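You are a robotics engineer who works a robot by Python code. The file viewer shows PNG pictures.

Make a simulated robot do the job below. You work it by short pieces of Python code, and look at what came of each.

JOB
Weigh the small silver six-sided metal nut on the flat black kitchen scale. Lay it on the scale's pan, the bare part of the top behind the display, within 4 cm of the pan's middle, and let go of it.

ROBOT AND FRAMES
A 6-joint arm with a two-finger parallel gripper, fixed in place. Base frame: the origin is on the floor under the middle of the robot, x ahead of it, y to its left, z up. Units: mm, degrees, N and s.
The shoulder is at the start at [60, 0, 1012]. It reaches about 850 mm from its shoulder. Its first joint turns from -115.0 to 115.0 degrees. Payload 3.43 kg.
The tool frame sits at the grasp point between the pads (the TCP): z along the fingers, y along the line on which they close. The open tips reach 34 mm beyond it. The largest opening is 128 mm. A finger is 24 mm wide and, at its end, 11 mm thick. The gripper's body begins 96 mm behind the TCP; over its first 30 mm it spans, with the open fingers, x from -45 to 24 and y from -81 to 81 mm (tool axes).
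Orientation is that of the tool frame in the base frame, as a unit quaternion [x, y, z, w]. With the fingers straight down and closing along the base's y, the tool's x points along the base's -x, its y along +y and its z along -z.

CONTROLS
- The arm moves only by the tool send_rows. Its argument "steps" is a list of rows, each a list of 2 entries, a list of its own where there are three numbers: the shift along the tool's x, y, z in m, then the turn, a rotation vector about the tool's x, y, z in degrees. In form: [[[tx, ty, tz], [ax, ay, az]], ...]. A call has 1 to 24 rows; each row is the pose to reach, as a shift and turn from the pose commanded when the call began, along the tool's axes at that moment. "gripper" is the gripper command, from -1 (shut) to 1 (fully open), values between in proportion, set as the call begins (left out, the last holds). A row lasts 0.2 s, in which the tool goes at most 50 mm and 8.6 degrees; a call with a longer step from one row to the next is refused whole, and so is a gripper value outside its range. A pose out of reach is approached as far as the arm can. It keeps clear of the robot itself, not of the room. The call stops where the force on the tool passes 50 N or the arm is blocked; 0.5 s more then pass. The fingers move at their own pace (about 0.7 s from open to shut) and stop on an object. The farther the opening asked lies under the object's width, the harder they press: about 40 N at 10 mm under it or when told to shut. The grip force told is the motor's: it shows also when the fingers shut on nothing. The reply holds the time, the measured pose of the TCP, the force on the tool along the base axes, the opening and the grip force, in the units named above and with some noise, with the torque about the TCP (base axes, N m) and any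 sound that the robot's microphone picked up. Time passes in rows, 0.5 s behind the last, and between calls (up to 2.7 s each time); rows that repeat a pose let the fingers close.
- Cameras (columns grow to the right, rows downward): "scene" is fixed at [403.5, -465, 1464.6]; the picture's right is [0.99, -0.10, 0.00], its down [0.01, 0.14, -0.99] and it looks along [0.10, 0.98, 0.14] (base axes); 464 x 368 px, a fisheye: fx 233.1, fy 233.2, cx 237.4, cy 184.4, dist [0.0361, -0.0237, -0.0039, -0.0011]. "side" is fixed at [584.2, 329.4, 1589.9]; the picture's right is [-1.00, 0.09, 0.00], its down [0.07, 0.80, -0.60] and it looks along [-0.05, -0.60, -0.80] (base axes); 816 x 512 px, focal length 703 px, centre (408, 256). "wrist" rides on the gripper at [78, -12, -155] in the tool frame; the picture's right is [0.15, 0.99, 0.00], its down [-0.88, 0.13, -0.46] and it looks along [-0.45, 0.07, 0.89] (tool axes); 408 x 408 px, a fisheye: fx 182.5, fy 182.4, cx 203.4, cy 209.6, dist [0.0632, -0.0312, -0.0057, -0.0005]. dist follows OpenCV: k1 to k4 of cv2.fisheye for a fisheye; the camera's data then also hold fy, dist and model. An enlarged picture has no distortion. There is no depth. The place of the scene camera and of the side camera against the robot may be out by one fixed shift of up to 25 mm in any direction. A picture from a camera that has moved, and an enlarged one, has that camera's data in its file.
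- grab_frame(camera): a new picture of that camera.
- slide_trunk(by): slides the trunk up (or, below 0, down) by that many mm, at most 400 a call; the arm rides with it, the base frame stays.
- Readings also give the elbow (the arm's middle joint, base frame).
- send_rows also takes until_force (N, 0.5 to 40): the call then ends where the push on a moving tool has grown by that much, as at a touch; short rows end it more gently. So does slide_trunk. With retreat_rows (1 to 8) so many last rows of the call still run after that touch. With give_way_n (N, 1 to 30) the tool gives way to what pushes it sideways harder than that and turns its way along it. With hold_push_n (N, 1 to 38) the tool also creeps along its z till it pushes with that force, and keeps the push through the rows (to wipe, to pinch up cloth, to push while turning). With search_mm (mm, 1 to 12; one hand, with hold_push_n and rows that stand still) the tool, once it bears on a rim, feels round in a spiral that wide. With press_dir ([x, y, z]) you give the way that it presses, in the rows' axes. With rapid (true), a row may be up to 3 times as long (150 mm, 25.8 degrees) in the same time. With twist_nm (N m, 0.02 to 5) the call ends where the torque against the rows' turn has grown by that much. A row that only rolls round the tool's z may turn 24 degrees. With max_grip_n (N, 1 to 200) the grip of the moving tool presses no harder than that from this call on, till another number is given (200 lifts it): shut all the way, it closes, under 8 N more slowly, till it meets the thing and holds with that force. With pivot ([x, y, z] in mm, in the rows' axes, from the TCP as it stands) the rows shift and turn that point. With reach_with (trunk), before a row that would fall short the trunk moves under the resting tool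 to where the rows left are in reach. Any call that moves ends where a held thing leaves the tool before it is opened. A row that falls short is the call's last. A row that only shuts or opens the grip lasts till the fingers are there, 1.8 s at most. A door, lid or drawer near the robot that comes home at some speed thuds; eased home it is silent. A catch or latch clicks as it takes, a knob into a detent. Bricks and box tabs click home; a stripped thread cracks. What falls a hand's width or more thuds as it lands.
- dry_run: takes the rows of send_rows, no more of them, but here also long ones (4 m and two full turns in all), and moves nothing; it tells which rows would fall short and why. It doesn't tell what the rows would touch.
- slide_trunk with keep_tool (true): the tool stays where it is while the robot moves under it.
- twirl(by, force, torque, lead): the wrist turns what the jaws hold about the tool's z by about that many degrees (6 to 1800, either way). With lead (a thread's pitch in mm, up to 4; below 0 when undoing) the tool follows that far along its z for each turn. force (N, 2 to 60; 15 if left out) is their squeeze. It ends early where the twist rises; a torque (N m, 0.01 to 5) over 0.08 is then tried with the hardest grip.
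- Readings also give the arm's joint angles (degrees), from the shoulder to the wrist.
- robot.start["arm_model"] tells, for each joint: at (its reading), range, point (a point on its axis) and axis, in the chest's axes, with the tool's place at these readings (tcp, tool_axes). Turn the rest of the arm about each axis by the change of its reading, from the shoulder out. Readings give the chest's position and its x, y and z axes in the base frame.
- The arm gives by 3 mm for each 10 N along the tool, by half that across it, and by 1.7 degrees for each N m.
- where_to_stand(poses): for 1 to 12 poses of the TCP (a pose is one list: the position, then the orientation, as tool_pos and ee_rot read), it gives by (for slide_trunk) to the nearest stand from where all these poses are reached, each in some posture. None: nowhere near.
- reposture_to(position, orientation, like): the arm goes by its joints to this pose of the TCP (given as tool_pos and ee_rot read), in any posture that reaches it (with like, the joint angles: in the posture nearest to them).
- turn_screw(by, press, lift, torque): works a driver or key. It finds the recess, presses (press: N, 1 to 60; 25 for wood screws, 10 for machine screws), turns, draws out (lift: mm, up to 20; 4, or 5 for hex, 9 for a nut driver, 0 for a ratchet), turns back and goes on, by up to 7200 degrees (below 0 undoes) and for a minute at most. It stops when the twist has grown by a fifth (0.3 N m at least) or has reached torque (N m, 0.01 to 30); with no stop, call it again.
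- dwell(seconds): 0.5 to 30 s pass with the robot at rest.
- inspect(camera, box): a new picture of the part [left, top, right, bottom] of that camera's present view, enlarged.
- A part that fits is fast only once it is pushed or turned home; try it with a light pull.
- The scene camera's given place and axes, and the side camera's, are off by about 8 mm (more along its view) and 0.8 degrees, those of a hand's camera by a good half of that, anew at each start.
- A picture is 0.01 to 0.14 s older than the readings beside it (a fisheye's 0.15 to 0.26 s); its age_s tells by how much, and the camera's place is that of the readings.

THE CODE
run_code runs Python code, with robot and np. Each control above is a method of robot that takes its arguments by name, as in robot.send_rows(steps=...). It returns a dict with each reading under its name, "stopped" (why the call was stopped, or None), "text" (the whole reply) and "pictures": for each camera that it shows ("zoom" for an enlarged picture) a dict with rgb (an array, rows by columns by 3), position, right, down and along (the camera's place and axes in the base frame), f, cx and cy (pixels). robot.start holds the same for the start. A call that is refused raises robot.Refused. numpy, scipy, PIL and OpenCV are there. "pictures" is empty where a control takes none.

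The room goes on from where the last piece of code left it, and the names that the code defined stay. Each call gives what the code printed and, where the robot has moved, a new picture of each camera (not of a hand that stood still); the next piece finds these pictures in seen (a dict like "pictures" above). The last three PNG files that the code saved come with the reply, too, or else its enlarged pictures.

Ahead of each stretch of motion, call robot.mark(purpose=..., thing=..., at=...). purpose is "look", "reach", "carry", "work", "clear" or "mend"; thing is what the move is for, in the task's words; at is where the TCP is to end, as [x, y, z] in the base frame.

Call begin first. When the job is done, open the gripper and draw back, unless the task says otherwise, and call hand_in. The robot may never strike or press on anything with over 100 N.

Request:
begin()

```text
The code runs in /workdir/runs/start0.
clock: 0.0
tool_pos: [405.2, -150.7, 1194.4]
ee_rot: [0.0, 1.0, 0.0, 0.0]
force: [0.6, -0.5, 0.5]
wrist_torque: [0.03, 0.02, -0.04]
width: 127.8
finger_force: 0.0
joint angles: [23.6, 15.9, 0.0, 49.6, 0.0, 114.5, -23.7]
elbow: [168.0, -44.2, 1287.6]
trunk travel left (down, up): [-692.0, 298.0]
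chest position: [0.8, 0.1, 1012.3]
chest axes: [[1.0, 0.0004, 0.0], [-0.0004, 1.0, 0.0], [0.0, 0.0, 1.0]]
at 0 s; pictures: scene, wrist, side
```

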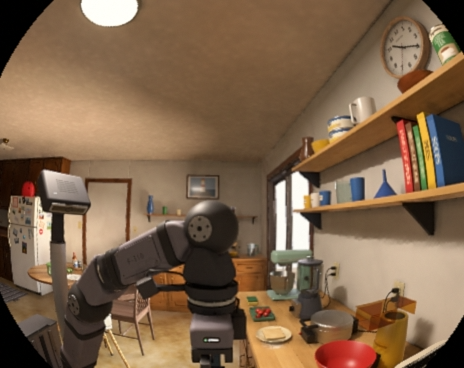

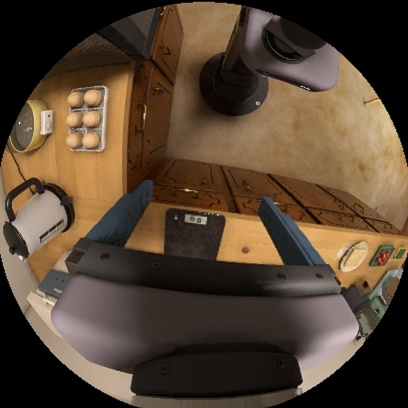

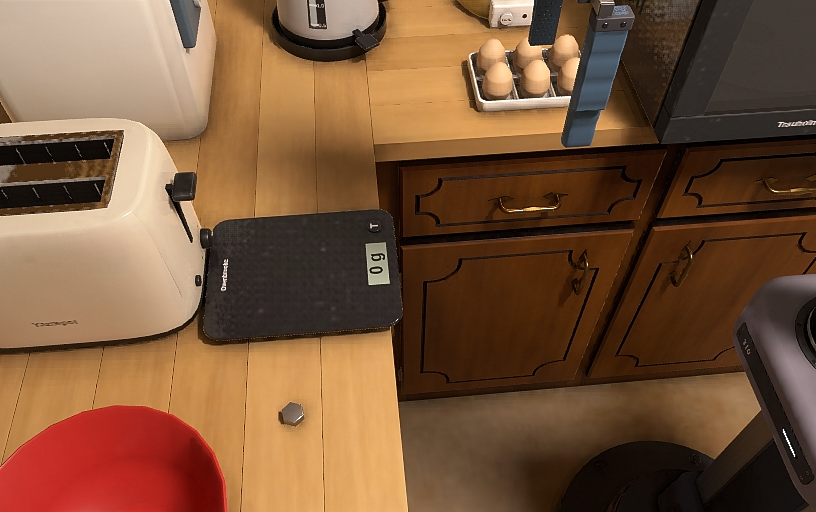

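```python
print(robot.start.keys())
for k,v in robot.start['pictures'].items():
    print(k,{a:(b if a!='rgb' else b.shape) for a,b in v.items()})
print(robot.start['arm_model'])
from PIL import Image
z1=robot.inspect(camera='side',box=[260,385,324,440])
z2=robot.inspect(camera='side',box=[180,190,420,360])
z3=robot.inspect(camera='wrist',box=[150,190,270,280])
for z in (z1,z2,z3):
    print({a:(b if a!='rgb' else b.shape) for a,b in z['pictures']['zoom'].items()})
```

```text
dict_keys(['stopped', 'text', 'clock', 'tool_pos', 'ee_rot', 'force', 'wrist_torque', 'width', 'finger_force', 'joint angles', 'elbow', 'trunk travel left (down, up)', 'chest position', 'chest axes', 'pictures', 'arm_model'])
scene {'position': array([ 403.5, -465. , 1464.6]), 'right': array([ 0.995 , -0.0995,  0.    ]), 'down': array([ 0.0144,  0.144 , -0.9895]), 'along': array([0.0985, 0.9846, 0.1447]), 'f': 233.1, 'cx': 237.4, 'cy': 184.4, 'fy': 233.2, 'dist': array([ 0.0361, -0.0237, -0.0039, -0.0011]), 'model': 'fisheye', 'age_s': 0.167, 'rgb': (368, 464, 3)}
wrist {'position': array([ 327.4, -162.9, 1350.5]), 'right': array([-0.1484,  0.9889, -0.0014]), 'down': array([0.8803, 0.1327, 0.4554]), 'along': array([ 0.4506,  0.0664, -0.8903]), 'f': 182.5, 'cx': 203.4, 'cy': 209.6, 'fy': 182.4, 'dist': array([ 0.0632, -0.0312, -0.0057, -0.0005]), 'model': 'fisheye', 'age_s': 0.17, 'rgb': (408, 408, 3)}
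side {'position': array([ 584.2,  329.4, 1589.9]), 'right': array([-0.9963,  0.0864,  0.    ]), 'down': array([ 0.0691,  0.7973, -0.5996]), 'along': array([-0.0518, -0.5974, -0.8003]), 'f': 703.4, 'cx': 408.0, 'cy': 256.0, 'age_s': 0.067, 'rgb': (512, 816, 3)}
{'at': [23.55, 15.93, 0.0, 49.57, -0.01, 114.52, -23.66], 'range': [[-112.0, 112.0], [-18.0, 155.0], [0.0, 0.0], [2.0, 147.0], [-164.0, 164.0], [-115.0, 115.0], [-172.0, 172.0]], 'point': [[60.0, 0.0, -100.0], [60.0, 0.0, 0.0], [82.4, -9.8, 85.7], [165.6, -46.0, 276.0], [233.1, -75.5, 348.0], [405.0, -150.4, 433.5], [405.0, -150.4, 363.5]], 'axis': [[0.0, 0.0, -1.0], [0.3996, 0.9167, 0.0], [0.0, 0.0, 0.0], [0.3996, 0.9167, 0.0], [0.8341, -0.3636, 0.4147], [0.3997, 0.9167, -0.0001], [-0.0003, 0.0, -1.0]], 'slides': [False, False, False, False, False, False, False], 'tcp': [404.9, -150.4, 182.5], 'tool_axes': [[-1.0, -0.0017, 0.0003], [-0.0017, 1.0, 0.0], [-0.0003, 0.0, -1.0]]}
{'position': array([ 584.2,  329.4, 1589.9]), 'right': array([-0.9963,  0.0864,  0.    ]), 'down': array([ 0.0691,  0.7973, -0.5996]), 'along': array([-0.0518, -0.5974, -0.8003]), 'f': 6547.6, 'cx': 1487.9, 'cy': -1200.9, 'age_s': 0.067, 'rgb': (512, 816, 3)}
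{'position': array([ 584.2,  329.4, 1589.9]), 'right': array([-0.9963,  0.0864,  0.    ]), 'down': array([ 0.0691,  0.7973, -0.5996]), 'along': array([-0.0518, -0.5974, -0.8003]), 'f': 2118.3, 'cx': 733.3, 'cy': 198.8, 'age_s': 0.067, 'rgb': (512, 816, 3)}
{'position': array([ 327.4, -162.9, 1350.5]), 'right': array([-0.1484,  0.9889, -0.0014]), 'down': array([0.8803, 0.1327, 0.4554]), 'along': array([ 0.4506,  0.0664, -0.8903]), 'f': 574.9, 'cx': 179.7, 'cy': 115.4, 'age_s': 0.17, 'rgb': (408, 408, 3)}
at 0 s; pictures: 002_zoom.png, 003_zoom.png, 004_zoom.png
```

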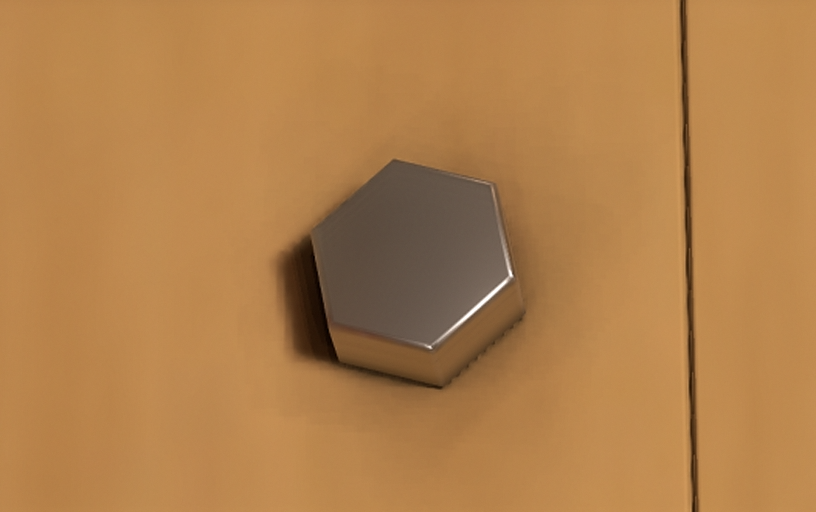

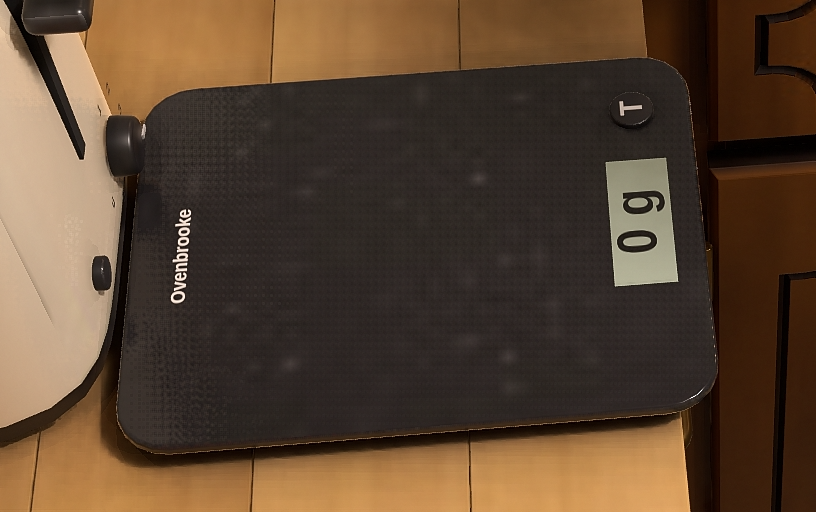

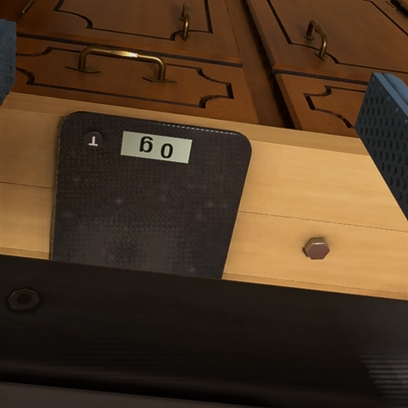

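```python
from scipy.spatial.transform import Rotation as Rot
def ray(c,u,v):
    d=c['along']+c['right']*(u-c['cx'])/c['f']+c['down']*(v-c['cy'])/c['f']
    return np.array(c['position'],float),d/np.linalg.norm(d)
def tri(*rs):
    A=np.zeros((3,3));b=np.zeros(3)
    for p,d in rs:
        M=np.eye(3)-np.outer(d,d);A+=M;b+=M@p
    x=np.linalg.solve(A,b)
    return x,[np.linalg.norm((np.eye(3)-np.outer(d,d))@(x-p)) for p,d in rs]
def onz(c,u,v,z):
    p,d=ray(c,u,v);return p+d*(z-p[2])/d[2]
def proj(c,X):
    d=np.array(X)-c['position'];return np.array([c['cx']+c['f']*d@c['right']/(d@c['along']),c['cy']+c['f']*d@c['down']/(d@c['along'])])
Z1,Z2,Z3=[z['pictures']['zoom'] for z in (z1,z2,z3)]
print('nut',tri(ray(Z1,413,254),ray(Z3,316.5,249.5)))
for n,a,b in [('T',(631,108),(93,141)),('d1',(606,161),(121,155)),('d2',(666,157),(123.5,130.5)),('d3',(678,281),(191.5,139)),('d4',(615,286),(188,163))]:
    print(n,tri(ray(Z2,*a),ray(Z3,*b)))
z4=robot.inspect(camera='wrist',box=[232,236,262,266])
z5=robot.inspect(camera='wrist',box=[160,200,230,270])
```

```text
nut (array([673.00967195,  19.16184238, 918.05489922]), [np.float64(3.338371279812117), np.float64(3.3383712798121166)])
T (array([ 575.41346224, -202.23211222,  936.86118055]), [np.float64(4.6405267678520445), np.float64(4.640526767852071)])
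d1 (array([ 586.58548956, -177.89218403,  935.0611385 ]), [np.float64(4.682755530607658), np.float64(4.68275553060739)])
d2 (array([ 563.01482275, -178.25533695,  934.68686013]), [np.float64(4.684311056497765), np.float64(4.684311056497805)])
d3 (array([ 562.78601901, -120.8521136 ,  933.22618788]), [np.float64(4.022070180366686), np.float64(4.022070180366505)])
d4 (array([ 586.44089765, -120.2113961 ,  933.49654223]), [np.float64(4.171776402482926), np.float64(4.171776402483004)])
at 0 s; pictures: 005_zoom.png, 006_zoom.png
```

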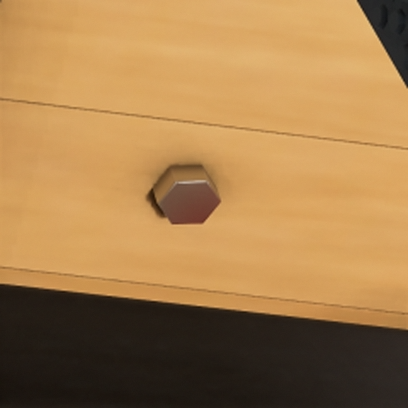

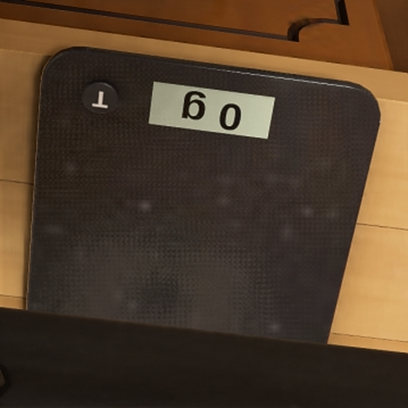

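```python
Z4=z4['pictures']['zoom'];Z5=z5['pictures']['zoom']
print({a:b for a,b in Z4.items() if a!='rgb'})
hexs=[(394,159),(495,182),(513,277),(431,349),(329,327),(311,233)]
P=np.array([onz(Z1,*h,918) for h in hexs]);print(P,P.mean(0))
for i in range(6):
    e=P[(i+1)%6]-P[i];print(np.linalg.norm(e),np.degrees(np.arctan2(e[1],e[0])))
for z in (905,907,909,911):print(z,onz(Z1,442,387,z),onz(Z1,338,362,z),onz(Z1,524,315,z))
print('scale')
for uv in [(190,90),(640,58),(688,90),(717,370),(690,408),(160,449),(118,410),(146,125)]:print(uv,onz(Z2,*uv,934))
S=robot.start['pictures']['side']
print('bowl',[onz(S,*uv,990) for uv in [(225,500),(200,440),(130,405)]])
print('toaster lever',[onz(S,*uv,1040) for uv in [(196,175),(196,195)]])
print(tri(ray(Z1,412,254.5),ray(Z4,191,203)))
```

```text
{'position': array([ 327.4, -162.9, 1350.5]), 'right': array([-0.1484,  0.9889, -0.0014]), 'down': array([0.8803, 0.1327, 0.4554]), 'along': array([ 0.4506,  0.0664, -0.8903]), 'f': 1522.0, 'cx': -175.6, 'cy': -156.8, 'age_s': 0.17}
[[677.92140141   5.20259385 918.        ]
 [666.7444579    8.9354299  918.        ]
 [664.73004845  20.393002   918.        ]
 [673.60587434  28.03572595 918.        ]
 [684.72287382  24.51369929 918.        ]
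 [686.91161429  13.26983986 918.        ]] [675.7727117   16.72504847 918.        ]
11.783808015319957 161.53189385039937
11.633305801342809 99.97153031334979
11.712878155173007 40.73081544135397
11.661575755228213 -17.57895687013981
11.45490985529795 -78.98450612299777
12.079088782160879 -138.09721321665538
905 [674.07861414  26.79150854 905.        ] [685.5936431   22.85084463 905.        ] [665.05575719  19.06198206 905.        ]
907 [673.81615651  27.67516598 907.        ] [685.29756004  23.74600934 907.        ] [664.81964751  19.96821076 907.        ]
909 [673.55369889  28.55882342 909.        ] [685.00147699  24.64117405 909.        ] [664.58353784  20.87443946 909.        ]
911 [673.29124126  29.44248087 911.        ] [684.70539393  25.53633877 911.        ] [664.34742817  21.78066816 911.        ]
scale
(190, 90) [ 754.8280077  -233.59812095  934.        ]
(640, 58) [ 573.4088498  -234.86163617  934.        ]
(688, 90) [ 555.18270064 -216.28470679  934.        ]
(717, 370) [554.41030423 -82.9739131  934.        ]
(690, 408) [565.41961935 -67.73930094 934.        ]
(160, 449) [754.36535556 -67.10576943 934.        ]
(118, 410) [770.64359462 -84.69564786 934.        ]
(146, 125) [ 771.03509971 -216.86619599  934.        ]
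bowl [array([721.85853459, 125.14489329, 990.        ]), array([747.71376734,  69.68010254, 990.        ]), array([814.89173394,  30.09660153, 990.        ])]
toaster lever [array([ 765.07093122, -208.46830734, 1040.        ]), array([ 762.39395222, -179.55472241, 1040.        ])]
(array([672.85723321,  20.29715199, 920.53227154]), [np.float64(3.2437443613136367), np.float64(3.2437443613136034)])
at 0 s; pictures: none, as the robot has not moved
```

```python
z6=robot.inspect(camera='scene',box=[240,268,420,368])
z7=robot.inspect(camera='side',box=[0,330,330,512])
z8=robot.inspect(camera='side',box=[500,0,680,160])
Z6,Z7,Z8=[z['pictures']['zoom'] for z in (z6,z7,z8)]
for Z in (Z6,Z7,Z8):print({a:b for a,b in Z.items() if a!='rgb'})
```

```text
{'position': array([ 403.5, -465. , 1464.6]), 'right': array([ 0.995 , -0.0995,  0.    ]), 'down': array([ 0.0144,  0.144 , -0.9895]), 'along': array([0.0985, 0.9846, 0.1447]), 'f': 327.3, 'cx': -4.0, 'cy': -64.3, 'age_s': 0.167}
{'position': array([ 584.2,  329.4, 1589.9]), 'right': array([-0.9963,  0.0864,  0.    ]), 'down': array([ 0.0691,  0.7973, -0.5996]), 'along': array([-0.0518, -0.5974, -0.8003]), 'f': 1739.2, 'cx': 1008.9, 'cy': -121.0, 'age_s': 0.067}
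{'position': array([ 584.2,  329.4, 1589.9]), 'right': array([-0.9963,  0.0864,  0.    ]), 'down': array([ 0.0691,  0.7973, -0.5996]), 'along': array([-0.0518, -0.5974, -0.8003]), 'f': 2250.7, 'cx': -174.4, 'cy': 819.2, 'age_s': 0.067}
at 0 s; pictures: 007_zoom.png, 008_zoom.png, 009_zoom.png
```

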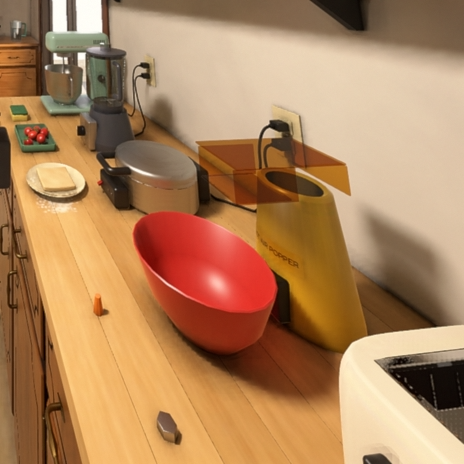

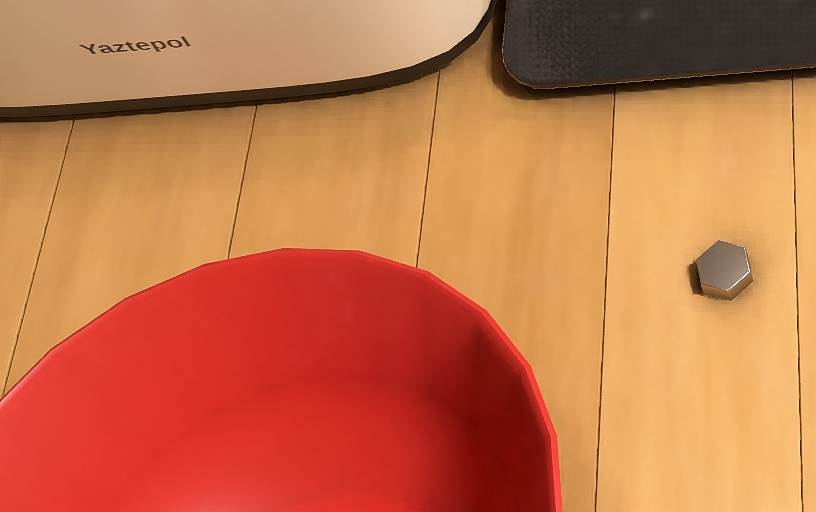

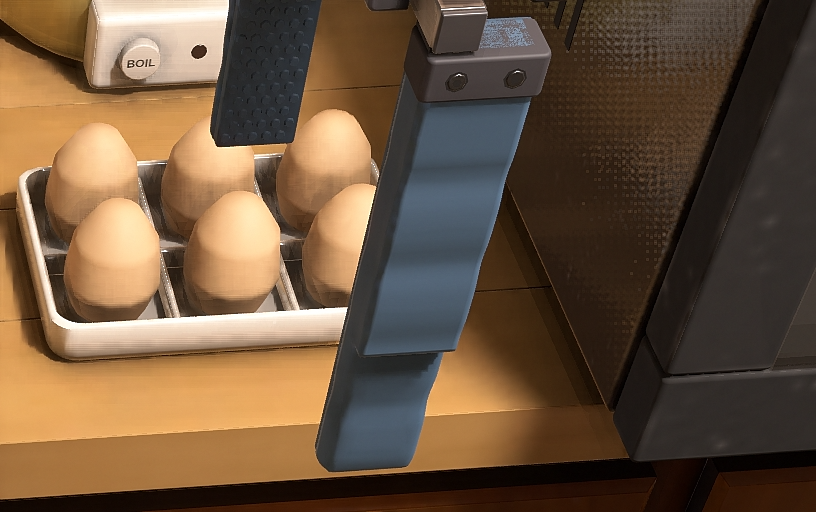

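```python
print('nut 3 cams',tri(ray(Z1,412,254.5),ray(Z4,191,203),ray(Z6,168,423)))
sc=[(133,235),(138,255),(160,280),(190,299),(225,312),(255,311),(272,301),(277,288),(268,266)]
sd=[(562,510),(556,434),(528,367),(485,310),(428,271),(360,251),(285,248),(203,265),(125,299),(50,350)]
for z in (960,980,1000,1020):
    print(z);print(np.round([onz(Z6,*uv,z)[:2] for uv in sc]).tolist());print(np.round([onz(Z7,*uv,z)[:2] for uv in sd]).tolist())
print('tips',proj(Z8,[405.2,-150.7-64,1160.4]),proj(Z8,[405.2,-150.7+70,1160.4]))
print('lever',tri(ray(S,184,180),ray(Z6,376,458)))
for z in (1060,1080,1100,1120):print(z,onz(S,124,131,z),onz(Z6,375,360,z))

def cur():
    return np.array(last['tool_pos'],float),Rot.from_quat(last['ee_rot'])
last=robot.start
Rdown=Rot.from_quat([0,1,0,0])
def Ryaw(a):return Rot.from_euler('z',a,degrees=True)*Rdown
def rows_from(p0,R0,poses):
    return [[(R0.inv().apply(np.array(p)-p0)/1000).tolist(),(R0.inv()*R).as_rotvec(degrees=True).tolist()] for p,R in poses]
p0,R0=cur()
print(robot.dry_run(steps=rows_from(p0,R0,[([673,19,1030],Ryaw(-18.5)),([673,19,943],Ryaw(-18.5)),([673,19,1010],Ryaw(-18.5)),([678,-151,1010],Ryaw(0)),([678,-151,965],Ryaw(0)),([620,-151,1120],Ryaw(0))]))['text'])
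```

```text
nut 3 cams (array([674.06443583,  17.80604961, 912.99453273]), [np.float64(3.7679950572609453), np.float64(6.46942940204532), np.float64(5.420406199149009)])
960
[[754.0, 248.0], [738.0, 200.0], [748.0, 147.0], [776.0, 109.0], [816.0, 84.0], [863.0, 81.0], [905.0, 93.0], [934.0, 113.0], [959.0, 154.0]]
[[726.0, 125.0], [730.0, 97.0], [742.0, 71.0], [760.0, 47.0], [784.0, 29.0], [811.0, 18.0], [841.0, 14.0], [871.0, 19.0], [898.0, 30.0], [922.0, 49.0]]
980
[[740.0, 220.0], [725.0, 174.0], [735.0, 122.0], [761.0, 87.0], [799.0, 62.0], [845.0, 59.0], [885.0, 71.0], [913.0, 90.0], [937.0, 129.0]]
[[722.0, 131.0], [725.0, 105.0], [737.0, 79.0], [755.0, 56.0], [778.0, 38.0], [804.0, 28.0], [832.0, 24.0], [862.0, 29.0], [888.0, 40.0], [911.0, 58.0]]
1000
[[726.0, 192.0], [712.0, 148.0], [721.0, 98.0], [747.0, 64.0], [783.0, 41.0], [827.0, 38.0], [865.0, 49.0], [892.0, 67.0], [915.0, 105.0]]
[[717.0, 138.0], [721.0, 112.0], [732.0, 87.0], [749.0, 65.0], [771.0, 48.0], [797.0, 38.0], [824.0, 34.0], [853.0, 38.0], [878.0, 49.0], [901.0, 66.0]]
1020
[[712.0, 164.0], [698.0, 121.0], [707.0, 74.0], [732.0, 41.0], [767.0, 19.0], [809.0, 16.0], [845.0, 27.0], [871.0, 44.0], [893.0, 80.0]]
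[[713.0, 144.0], [716.0, 119.0], [727.0, 95.0], [744.0, 74.0], [765.0, 57.0], [790.0, 48.0], [816.0, 44.0], [844.0, 48.0], [868.0, 59.0], [890.0, 75.0]]
tips [261.52697872 192.99177899] [363.45822873 511.27509834]
lever (array([ 759.09685262, -164.75291175, 1073.91489099]), [np.float64(6.128207524288028), np.float64(6.128207524287846)])
1060 [ 842.50977984 -261.77776071 1060.        ] [ 854.77423614  -89.55007102 1060.        ]
1080 [ 832.76040147 -239.46495601 1080.        ] [ 832.46705689 -108.1091382  1080.        ]
1100 [ 823.0110231 -217.1521513 1100.       ] [ 810.15987765 -126.66820538 1100.        ]
1120 [ 813.26164474 -194.83934659 1120.        ] [ 787.8526984  -145.22727255 1120.        ]
would fall short: row 1, 2, 3, 4, 5, 6 (row 1: joint 5 at its end (1 is at the shoulder); short by 151.0 mm and 8.0 degrees; the last pose is in reach with the trunk moved by 200.0 mm; with reach_with the robot looks for a place from which the rows are in reach)
at 0 s; pictures: scene, wrist, side
```

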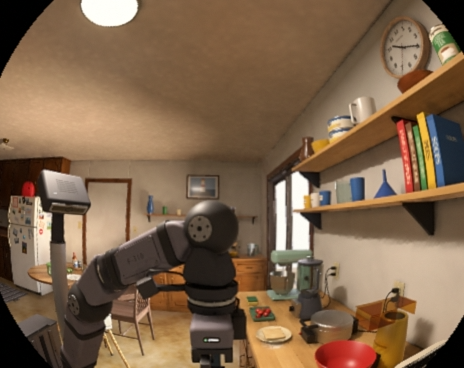

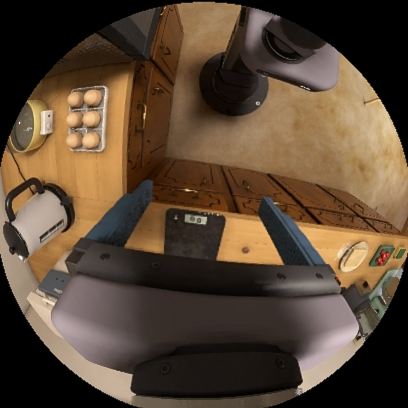

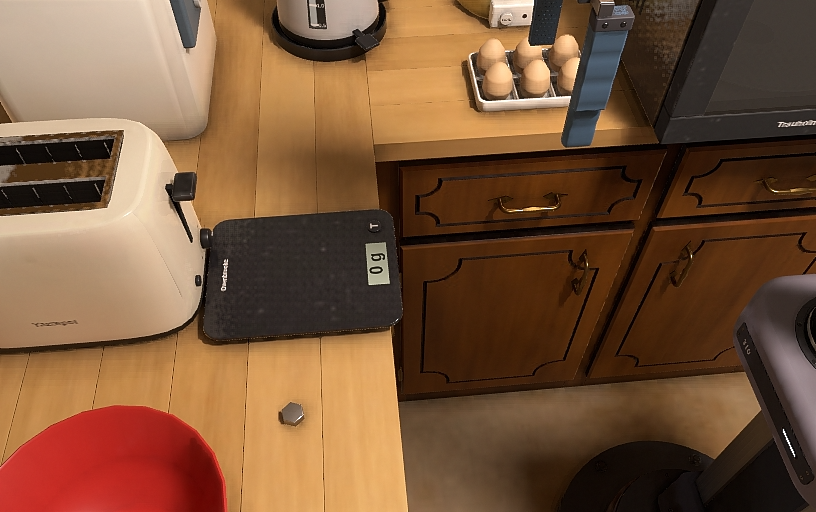

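```python
def P7(p,a):return list(map(float,p))+Ryaw(a).as_quat().tolist()
plan=[([673,19,1030],-18.5),([673,19,938],-18.5),([673,19,1010],-18.5),([678,-151,1010],0),([678,-151,960],0),([640,-151,1080],0)]
try:
    r=robot.where_to_stand(poses=[P7(*x) for x in plan]);print(r['text'])
except Exception as e:
    print(e)
    r=robot.where_to_stand(poses=[[list(map(float,x[0])),Ryaw(x[1]).as_quat().tolist()] for x in plan]);print(r['text'])
am=robot.start['arm_model']
def fk(q):
    R=Rot.identity();t=np.zeros(3);pts=[]
    for i in range(7):
        ax=np.array(am['axis'][i]);pt=np.array(am['point'][i])
        pts.append(R.apply(pt)+t)
        if np.linalg.norm(ax)<.5:continue
        Ri=Rot.from_rotvec(ax/np.linalg.norm(ax)*np.radians(q[i]-am['at'][i]))
        t=t+R.apply(pt-Ri.apply(pt));R=R*Ri
    return R.apply(am['tcp'])+t,R*Rot.from_matrix(np.array(am['tool_axes']).T),pts
from scipy.optimize import least_squares
def ik(p,R,ch,q0=am['at']):
    idx=[0,1,3,4,5,6]
    def full(x):
        q=np.zeros(7);q[idx]=x;return q
    def f(x):
        a,B,_=fk(full(x));return np.r_[a+[0.8,0.1,ch]-p,5*(B*R.inv()).as_rotvec(degrees=True)]
    s=least_squares(f,np.array(q0)[idx]);return full(s.x),np.linalg.norm(s.fun)
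for ch in (1012,1112,1162,1212,1262,1305):
    print(ch)
    for p,a in plan+[([405,-151,1194],0)]:
        q,e=ik(np.array(p),Ryaw(a),ch);print('  ',p,np.round(q),round(e,1))
```

```text
by: None
1012
   [673, 19, 1030] [ -2.  59.   0.  13.  -0. 102.  20.] 50.3
   [673, 19, 938] [-2. 67.  0. 13. -0. 97. 20.] 25.6
   [673, 19, 1010] [ -2.  60.   0.  13.  -0. 101.  20.] 44.1
   [678, -151, 1010] [ 14.  61.   0.  13.  -0.  98. -14.] 60.3
   [678, -151, 960] [ 14.  65.   0.  13.  -0.  95. -14.] 47.2
   [640, -151, 1080] [ 15.  54.   0.  13.  -0. 105. -15.] 58.2
   [405, -151, 1194] [ 24.  16.   0.  50.  -0. 114. -24.] 0.0
1112
   [673, 19, 1030] [-2. 68.  0. 13. -0. 96. 20.] 23.9
   [673, 19, 938] [-2. 76.  0. 13. -0. 89. 20.] 10.0
   [673, 19, 1010] [-2. 69.  0. 13. -0. 95. 20.] 20.0
   [678, -151, 1010] [ 14.  70.   0.  13.  -0.  92. -14.] 36.9
   [678, -151, 960] [ 14.  74.   0.  13.  -0.  89. -14.] 29.5
   [640, -151, 1080] [ 15.  63.   0.  13.  -0. 101. -15.] 25.7
   [405, -151, 1194] [ 24.   8.   0.  81.  -0.  92. -24.] 0.0
1162
   [673, 19, 1030] [-2. 72.  0. 13. -0. 93. 20.] 15.1
   [673, 19, 938] [-2. 81.  0. 13. -0. 85. 20.] 6.8
   [673, 19, 1010] [-2. 74.  0. 13. -0. 91. 20.] 12.4
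   [678, -151, 1010] [ 14.  74.   0.  13.  -0.  89. -14.] 29.5
   [678, -151, 960] [ 14.  79.   0.  13.  -0.  85. -14.] 25.0
   [640, -151, 1080] [ 15.  67.   0.  13.  -0.  98. -15.] 13.7
   [405, -151, 1194] [ 24.   7.   0.  91.  -0.  82. -24.] 0.0
1212
   [673, 19, 1030] [-2. 77.  0. 13. -0. 89. 20.] 9.3
   [673, 19, 938] [-2. 85.  0. 13. -0. 80. 20.] 6.7
   [673, 19, 1010] [-2. 79.  0. 13. -0. 87. 20.] 7.8
   [678, -151, 1010] [ 14.  79.   0.  13.  -0.  85. -14.] 25.0
   [678, -151, 960] [ 14.  83.   0.  13.  -0.  80. -14.] 23.6
   [640, -151, 1080] [ 15.  72.   0.  13.  -0.  94. -15.] 4.7
   [405, -151, 1194] [ 24.   8.   0.  99.  -0.  73. -24.] 0.0
1262
   [673, 19, 1030] [-2. 81.  0. 13. -0. 84. 20.] 6.6
   [673, 19, 938] [-2. 90.  0. 13. -0. 75. 20.] 9.7
   [673, 19, 1010] [-2. 83.  0. 13. -0. 82. 20.] 6.4
   [678, -151, 1010] [ 14.  83.   0.  13.  -0.  80. -14.] 23.6
   [678, -151, 960] [ 14.  88.   0.  13.  -0.  75. -14.] 25.2
   [640, -151, 1080] [ 15.  73.   0.  21.  -0.  86. -15.] 0.0
   [405, -151, 1194] [ 24.  11.   0. 106.  -0.  64. -24.] 0.0
1305
   [673, 19, 1030] [-2. 86.  0. 13. -0. 80. 20.] 6.7
   [673, 19, 938] [-2. 94.  0. 13. -0. 71. 20.] 14.7
   [673, 19, 1010] [-2. 87.  0. 13. -0. 78. 20.] 7.6
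   [678, -151, 1010] [ 14.  87.   0.  13.  -0.  76. -14.] 24.8
   [678, -151, 960] [ 14.  92.   0.  13.  -0.  71. -14.] 29.0
   [640, -151, 1080] [ 15.  73.   0.  28.  -0.  79. -15.] 0.0
   [405, -151, 1194] [ 24.  14.   0. 110.   0.  56. -24.] 0.0
at 0 s; pictures: scene, wrist, side
```

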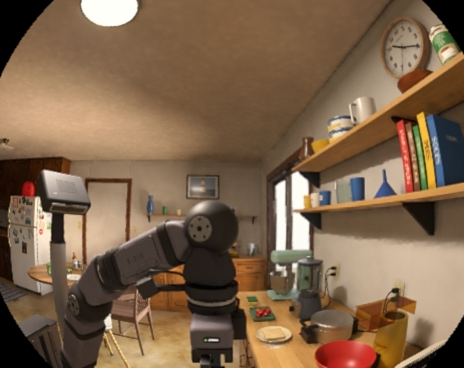

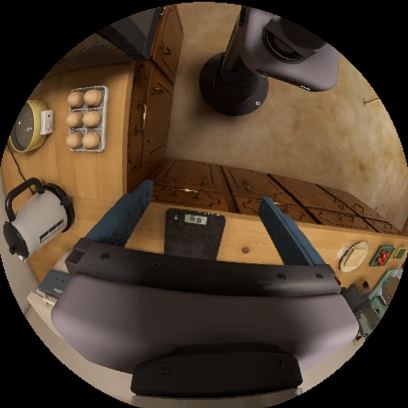

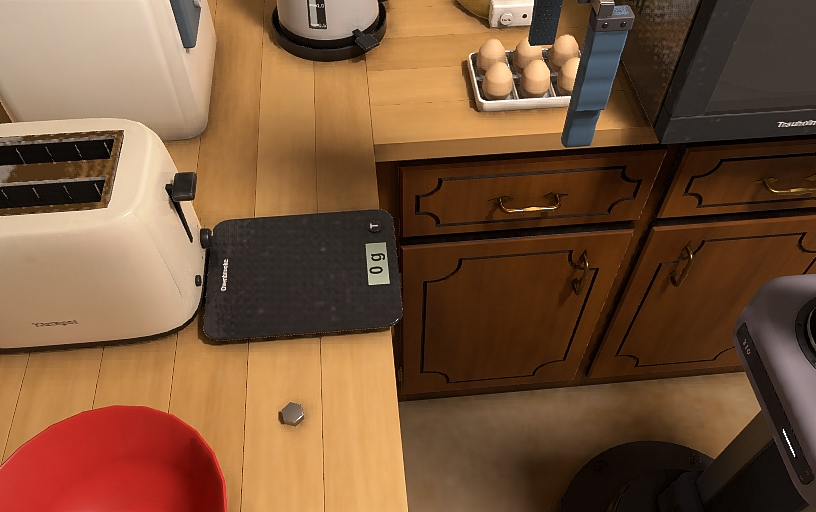

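```python
def Rt(yaw,tilt):return Rot.from_euler('z',yaw,degrees=True)*Rot.from_euler('y',-tilt,degrees=True)*Rdown
def tcp_for(tip,R):return np.array(tip,float)-34*R.apply([0,0,1])
for tilt in (16,18,20,22):
    R=Rt(-18.5,tilt);zh=R.apply([0,0,1])
    g=tcp_for([677,18,914],R);pl=tcp_for([680,-152,939],R)
    poses=[g-60*zh,g,g+[-5,0,60],pl+[-5,0,35],pl,pl-110*zh]
    print(tilt,np.round(zh,3))
    for p in poses:
        q,e=ik(p,R,1012.3);print('  ',np.round(p),np.round(q),round(e,1))
    print(robot.dry_run(steps=rows_from(p0,R0,[(p,R) for p in poses]))['text'])
```

```text
16 [ 0.261 -0.087 -0.961]
   [ 652.   26. 1004.] [-5. 42.  0. 47. -7. 76. 25.] 0.0
   [668.  21. 947.] [-5. 46.  0. 51. -7. 68. 25.] 0.0
   [ 663.   21. 1007.] [-5. 46.  0. 40. -6. 79. 23.] 0.0
   [ 666. -149. 1007.] [13. 56.  0. 22. -1. 86.  5.] 0.0
   [ 671. -149.  972.] [13. 53.  0. 34. -2. 77.  5.] 0.0
   [ 642. -139. 1077.] [13. 53.  0. 13. -2. 97.  5.] 5.7
would fall short: row 6 (row 6: the arm is stretched; short by 30.0 mm and 0.0 degrees; the last pose is in reach with the trunk moved by 150.0 mm; with reach_with the robot looks for a place from which the rows are in reach)
18 [ 0.293 -0.098 -0.951]
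   [ 649.   27. 1003.] [-6. 39.  0. 54. -8. 71. 26.] 0.0
   [667.  21. 946.] [-5. 44.  0. 56. -8. 64. 26.] 0.0
   [ 662.   21. 1006.] [-5. 43.  0. 47. -7. 74. 24.] 0.0
   [ 665. -149. 1006.] [13. 49.  0. 36. -2. 78.  5.] 0.0
   [ 670. -149.  971.] [13. 49.  0. 43. -2. 71.  6.] 0.0
   [ 638. -138. 1076.] [13. 45.  0. 29. -2. 88.  6.] 0.0
every row is in reach
20 [ 0.324 -0.109 -0.94 ]
   [ 647.   28. 1002.] [-6. 36.  0. 60. -9. 66. 27.] 0.0
   [666.  22. 946.] [-5. 41.  0. 61. -9. 60. 27.] 0.0
   [ 661.   22. 1006.] [-5. 40.  0. 52. -8. 70. 26.] 0.0
   [ 664. -148. 1006.] [13. 45.  0. 44. -2. 72.  6.] 0.0
   [ 669. -148.  971.] [13. 45.  0. 49. -2. 65.  6.] 0.0
   [ 633. -136. 1074.] [13. 38.  0. 42. -2. 80.  6.] 0.0
every row is in reach
22 [ 0.355 -0.119 -0.927]
   [ 644.   29. 1001.] [ -7.  33.   0.  65. -10.  62.  29.] 0.0
   [665.  22. 946.] [ -6.  39.   0.  65. -11.  56.  29.] 0.0
   [ 660.   22. 1006.] [ -6.  37.   0.  57. -10.  66.  27.] 0.0
   [ 663. -148. 1006.] [13. 41.  0. 50. -2. 66.  6.] 0.0
   [ 668. -148.  971.] [13. 42.  0. 55. -2. 61.  6.] 0.0
   [ 629. -135. 1073.] [12. 33.  0. 51. -2. 74.  6.] 0.0
every row is in reach
at 0 s; pictures: scene, wrist, side
```

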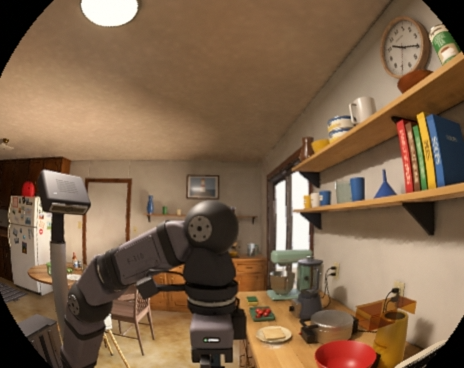

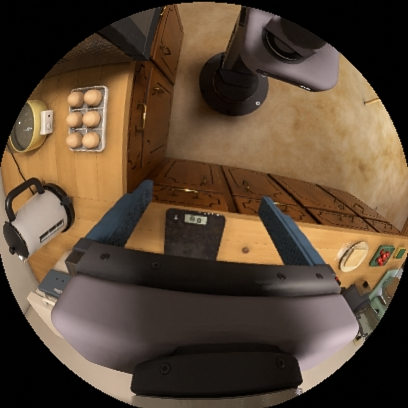

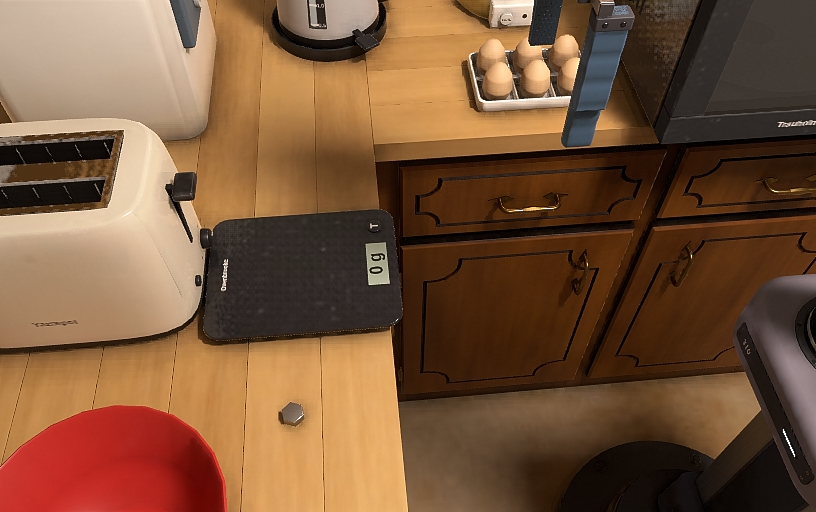

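```python
from scipy.spatial.transform import Slerp
RG=Rt(-18.5,18);zh=RG.apply([0,0,1])
def bez(ctrl,n,Ra,Rb,ease=0.8):
    ctrl=[np.array(c,float) for c in ctrl]
    def B(t):
        c=ctrl
        while len(c)>1:c=[(1-t)*a+t*b for a,b in zip(c[:-1],c[1:])]
        return c[0]
    ts=np.linspace(0,1,400);pts=np.array([B(t) for t in ts]);L=np.r_[0,np.cumsum(np.linalg.norm(np.diff(pts,axis=0),axis=1))]
    sl=Slerp([0,1],Rot.concatenate([Ra,Rb]));out=[]
    for i in range(1,n+1):
        u=i/n;s=(1-ease)*u+ease*(3*u*u-2*u**3);s=min(s,1.0)
        out.append((B(np.interp(s*L[-1],L,ts)),sl(s)))
    return out
g=tcp_for([676.5,18,914],RG);hover=g-50*zh
path=bez([p0,hover-110*zh,hover],12,R0,RG)
st=rows_from(p0,R0,path)
print(np.round(np.linalg.norm(np.diff([p0]+[p for p,_ in path],axis=0),axis=1)))
d=robot.dry_run(steps=st)['text'];print(d)
if 'every row is in reach' in d:
    robot.mark(purpose='reach',thing='small silver six-sided metal nut',at=hover.tolist())
    last=robot.send_rows(steps=st,gripper=-0.25);print(last['text']);print(hover,RG.as_quat())
```

```text
[12. 23. 31. 37. 42. 44. 44. 42. 37. 31. 23. 12.]
every row is in reach
clock: 2.9
tool_pos: [652.2, 25.2, 995.1]
ee_rot: [0.158, 0.975, -0.026, 0.153]
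force: [0.2, 0.1, 0.1]
wrist_torque: [0.0, -0.01, -0.03]
width: 48.1
finger_force: 0.2
joint angles: [-5.5, 39.7, 0.0, 53.9, -7.6, 70.2, 25.5]
elbow: [277.6, 21.4, 1218.6]
joints allow a turn about the tool's z of: [140.0, -190.0]
trunk travel left (down, up): [-692.0, 298.0]
chest position: [1.0, 0.2, 1012.3]
chest axes: [[1.0, 0.0, -0.0002], [0.0, 1.0, -0.0001], [0.0002, 0.0001, 1.0]]
[651.88395745  26.23641262 993.88874737] [ 0.15876356  0.9748448  -0.02514568  0.15440025]
at 3 s; pictures: scene, wrist, side
```

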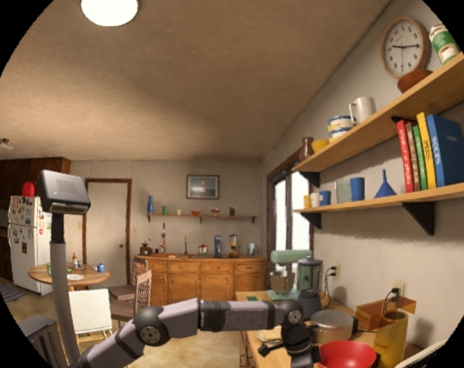

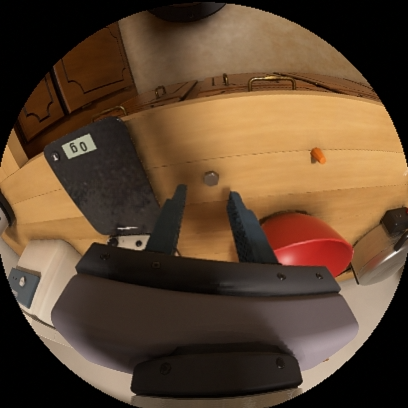

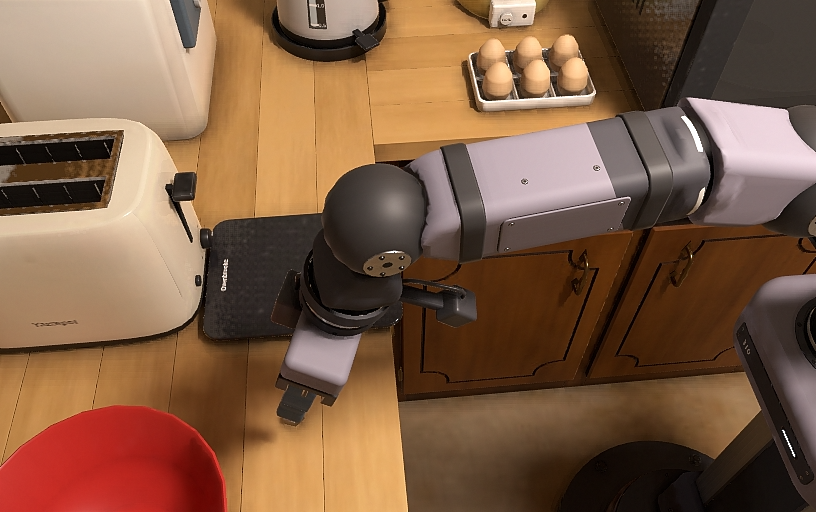

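```python
zz=[robot.inspect(camera='wrist',box=b)['pictures']['zoom'] for b in ([172,150,252,230],[40,110,170,240],[52,125,107,180])]
W1,W2,W3=zz
for Z in zz:print({a:b for a,b in Z.items() if a!='rgb'})
for i,Z in enumerate(zz):Image.fromarray(Z['rgb']).resize((1020,1020),Image.BICUBIC).save(f'w{i}.png')
```

```text
{'position': array([ 532.9,   52.8, 1119.3]), 'right': array([ 0.1806,  0.9825, -0.0449]), 'down': array([ 0.704 , -0.0973,  0.7035]), 'along': array([ 0.6869, -0.1586, -0.7093]), 'f': 888.8, 'cx': 158.9, 'cy': 305.7, 'age_s': 0.189}
{'position': array([ 532.9,   52.8, 1119.3]), 'right': array([ 0.1806,  0.9825, -0.0449]), 'down': array([ 0.704 , -0.0973,  0.7035]), 'along': array([ 0.6869, -0.1586, -0.7093]), 'f': 336.2, 'cx': 470.4, 'cy': 309.6, 'age_s': 0.189}
{'position': array([ 532.9,   52.8, 1119.3]), 'right': array([ 0.1806,  0.9825, -0.0449]), 'down': array([ 0.704 , -0.0973,  0.7035]), 'along': array([ 0.6869, -0.1586, -0.7093]), 'f': 703.8, 'cx': 814.9, 'cy': 494.1, 'age_s': 0.189}
at 3 s; pictures: w0.png, w1.png, w2.png
```

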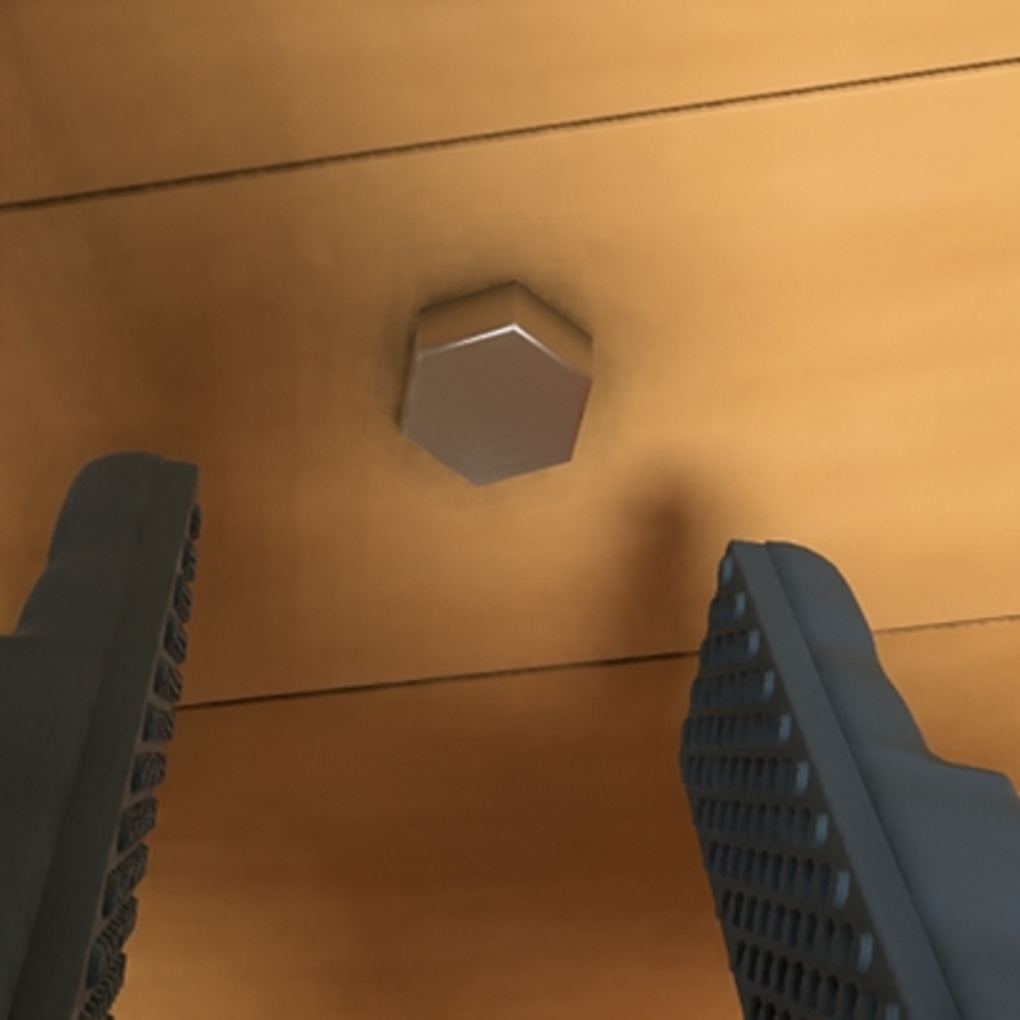

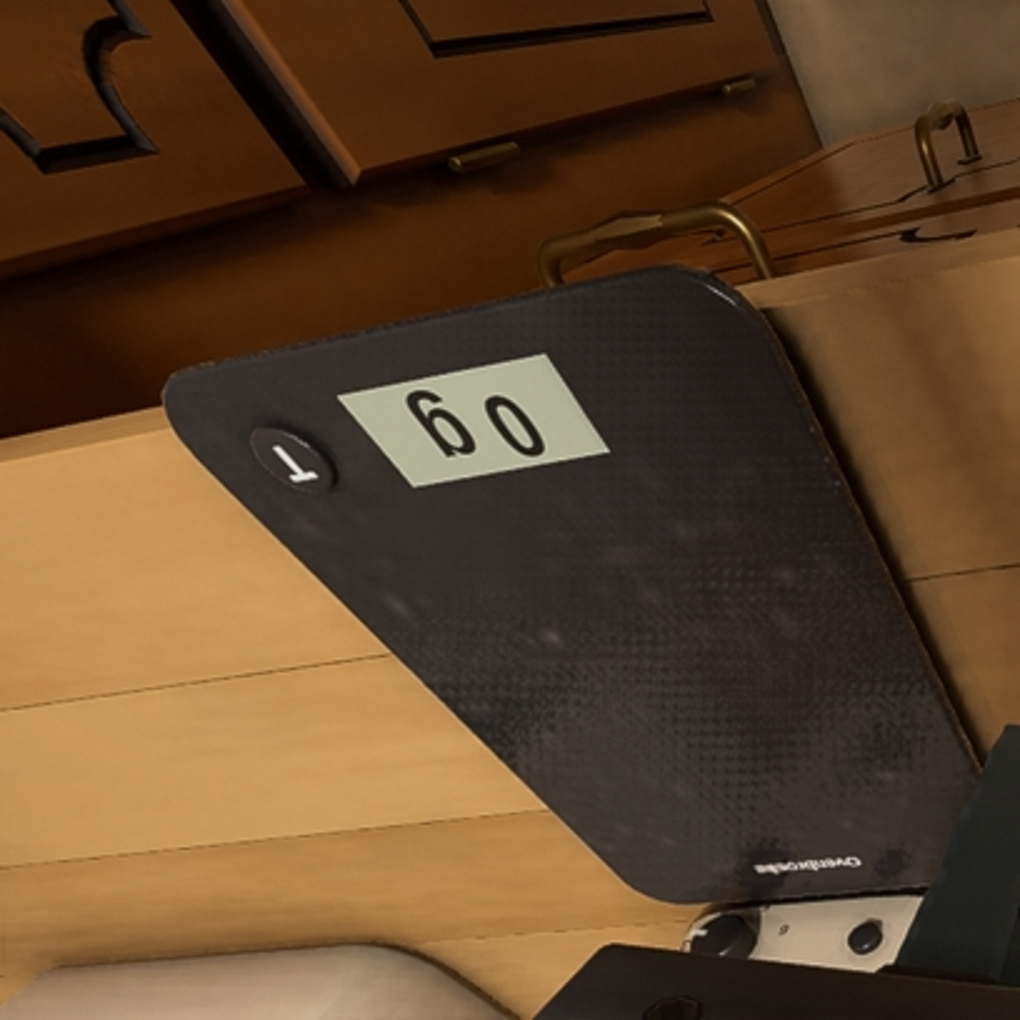

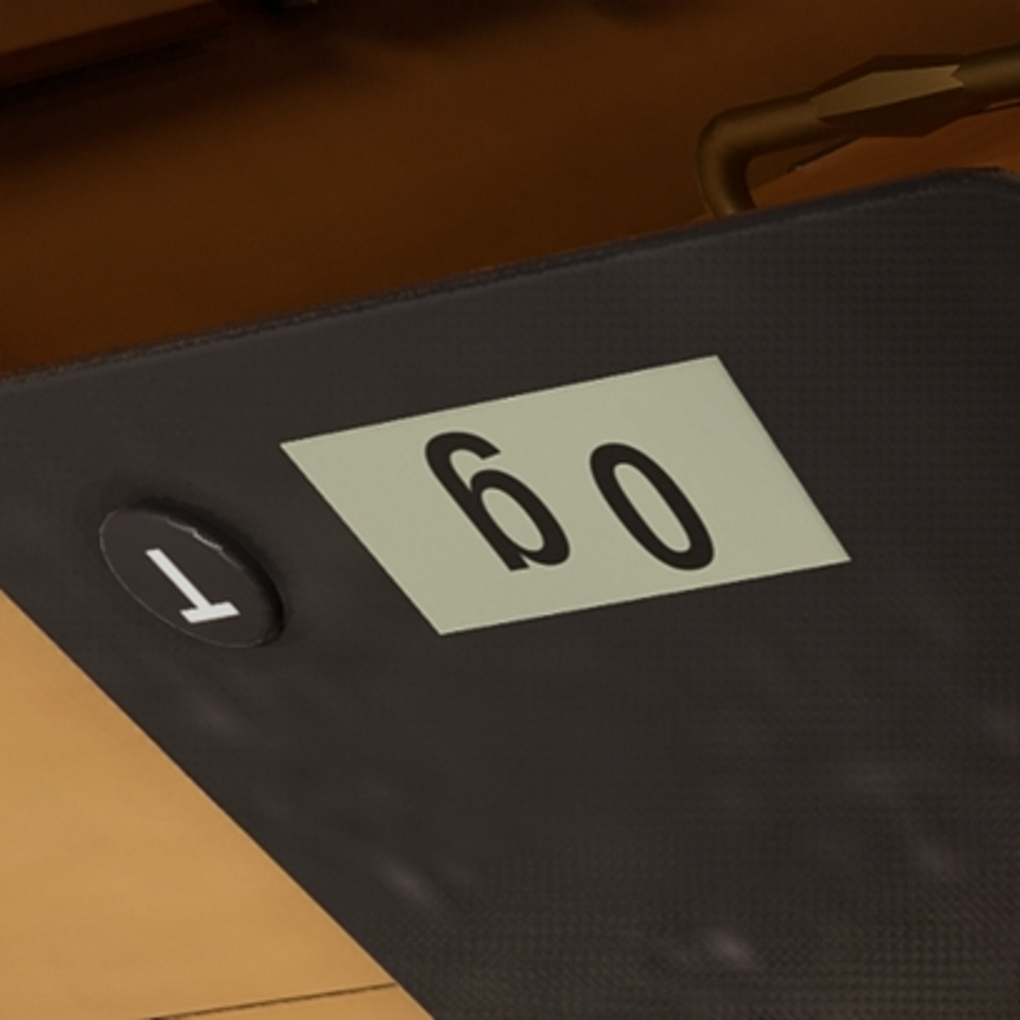

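```python
p1,R1=cur()
def adj(c,dt,dr,Rtool=None):
    c=dict(c)
    if Rtool is not None: dt=Rtool.apply(dt);dr=Rtool.apply(dr)
    Q=Rot.from_rotvec(np.radians(dr))
    c['position']=c['position']+dt
    for k in ('right','down','along'):c[k]=Q.apply(c[k])
    return c
s=2.5
def u(pts):return [((a+.5)/s-.5,(b+.5)/s-.5) for a,b in pts]
# hex corners in order of side list: (678,5),(667,9),(665,20),(674,28),(685,24),(687,13)
hW1=u([(402,430),(419,357),(514,326),(591,381),(571,460),(479,486)])
hZ4=[(160,206),(173,183),(207,181),(221,201),(204,223),(171,224)]
hZ4=[(171,224),(160,206),(173,183),(207,181),(221,201),(204,223)]
bW1={1:u([(421,310)])[0],2:u([(515,281)])[0],3:u([(592,336)])[0]}
bZ1={2:(524,315),3:(442,387),4:(338,362)}
dZ2=[(606,161),(666,157),(678,281),(615,286)]
dZ5=[(149,124),(153,82),(275,97),(270,138)]
dW3=u([(441,635),(280,443),(717,355),(851,560)])
print('raw')
for i in range(6):print(np.round(onz(W1,*hW1[i],918),1),np.round(onz(Z4,*hZ4[i],918),1),np.round(P[i],1))
for a,b in zip(dZ5,dW3):print(tri(ray(Z5,*a),ray(W3,*b)))
print(tri(ray(Z4,191,203),ray(W1,*np.mean(hW1,0))))
print('tips pred',[(proj(W1,p1+R1.apply([12,y,34]))+.5)*s for y in (-25,25)])
```

```text
raw
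[676.3  17.7 918. ] [682.1  18.  918. ] [677.9   5.2 918. ]
[667.1  21.3 918. ] [674.5  11.9 918. ] [666.7   8.9 918. ]
[664.8  32.  918. ] [663.5  13.9 918. ] [664.7  20.4 918. ]
[673.   39.2 918. ] [660.8  25.8 918. ] [673.6  28.  918. ]
[683.2  35.7 918. ] [669.   33.2 918. ] [684.7  24.5 918. ]
[685.3  25.  918. ] [679.9  29.8 918. ] [686.9  13.3 918. ]
(array([ 595.85621299, -176.40868906,  913.82687841]), [np.float64(0.9268123416549563), np.float64(0.9268123416551813)])
(array([ 571.94648591, -176.93224123,  913.10110664]), [np.float64(0.7493480038161587), np.float64(0.7493480038162413)])
(array([ 571.81313261, -116.6298568 ,  912.92058994]), [np.float64(1.0883728239433867), np.float64(1.0883728239432695)])
(array([ 595.12219351, -115.53042336,  914.36620217]), [np.float64(1.3951143645670256), np.float64(1.3951143645669277)])
(array([681.22045771,  27.38963336, 907.27496869]), [np.float64(0.9328150805061342), np.float64(0.9328150805061033)])
tips pred [array([139.21533483, 428.33843629]), array([690.47960889, 505.1656668 ])]
at 3 s; pictures: none, as the robot has not moved
```

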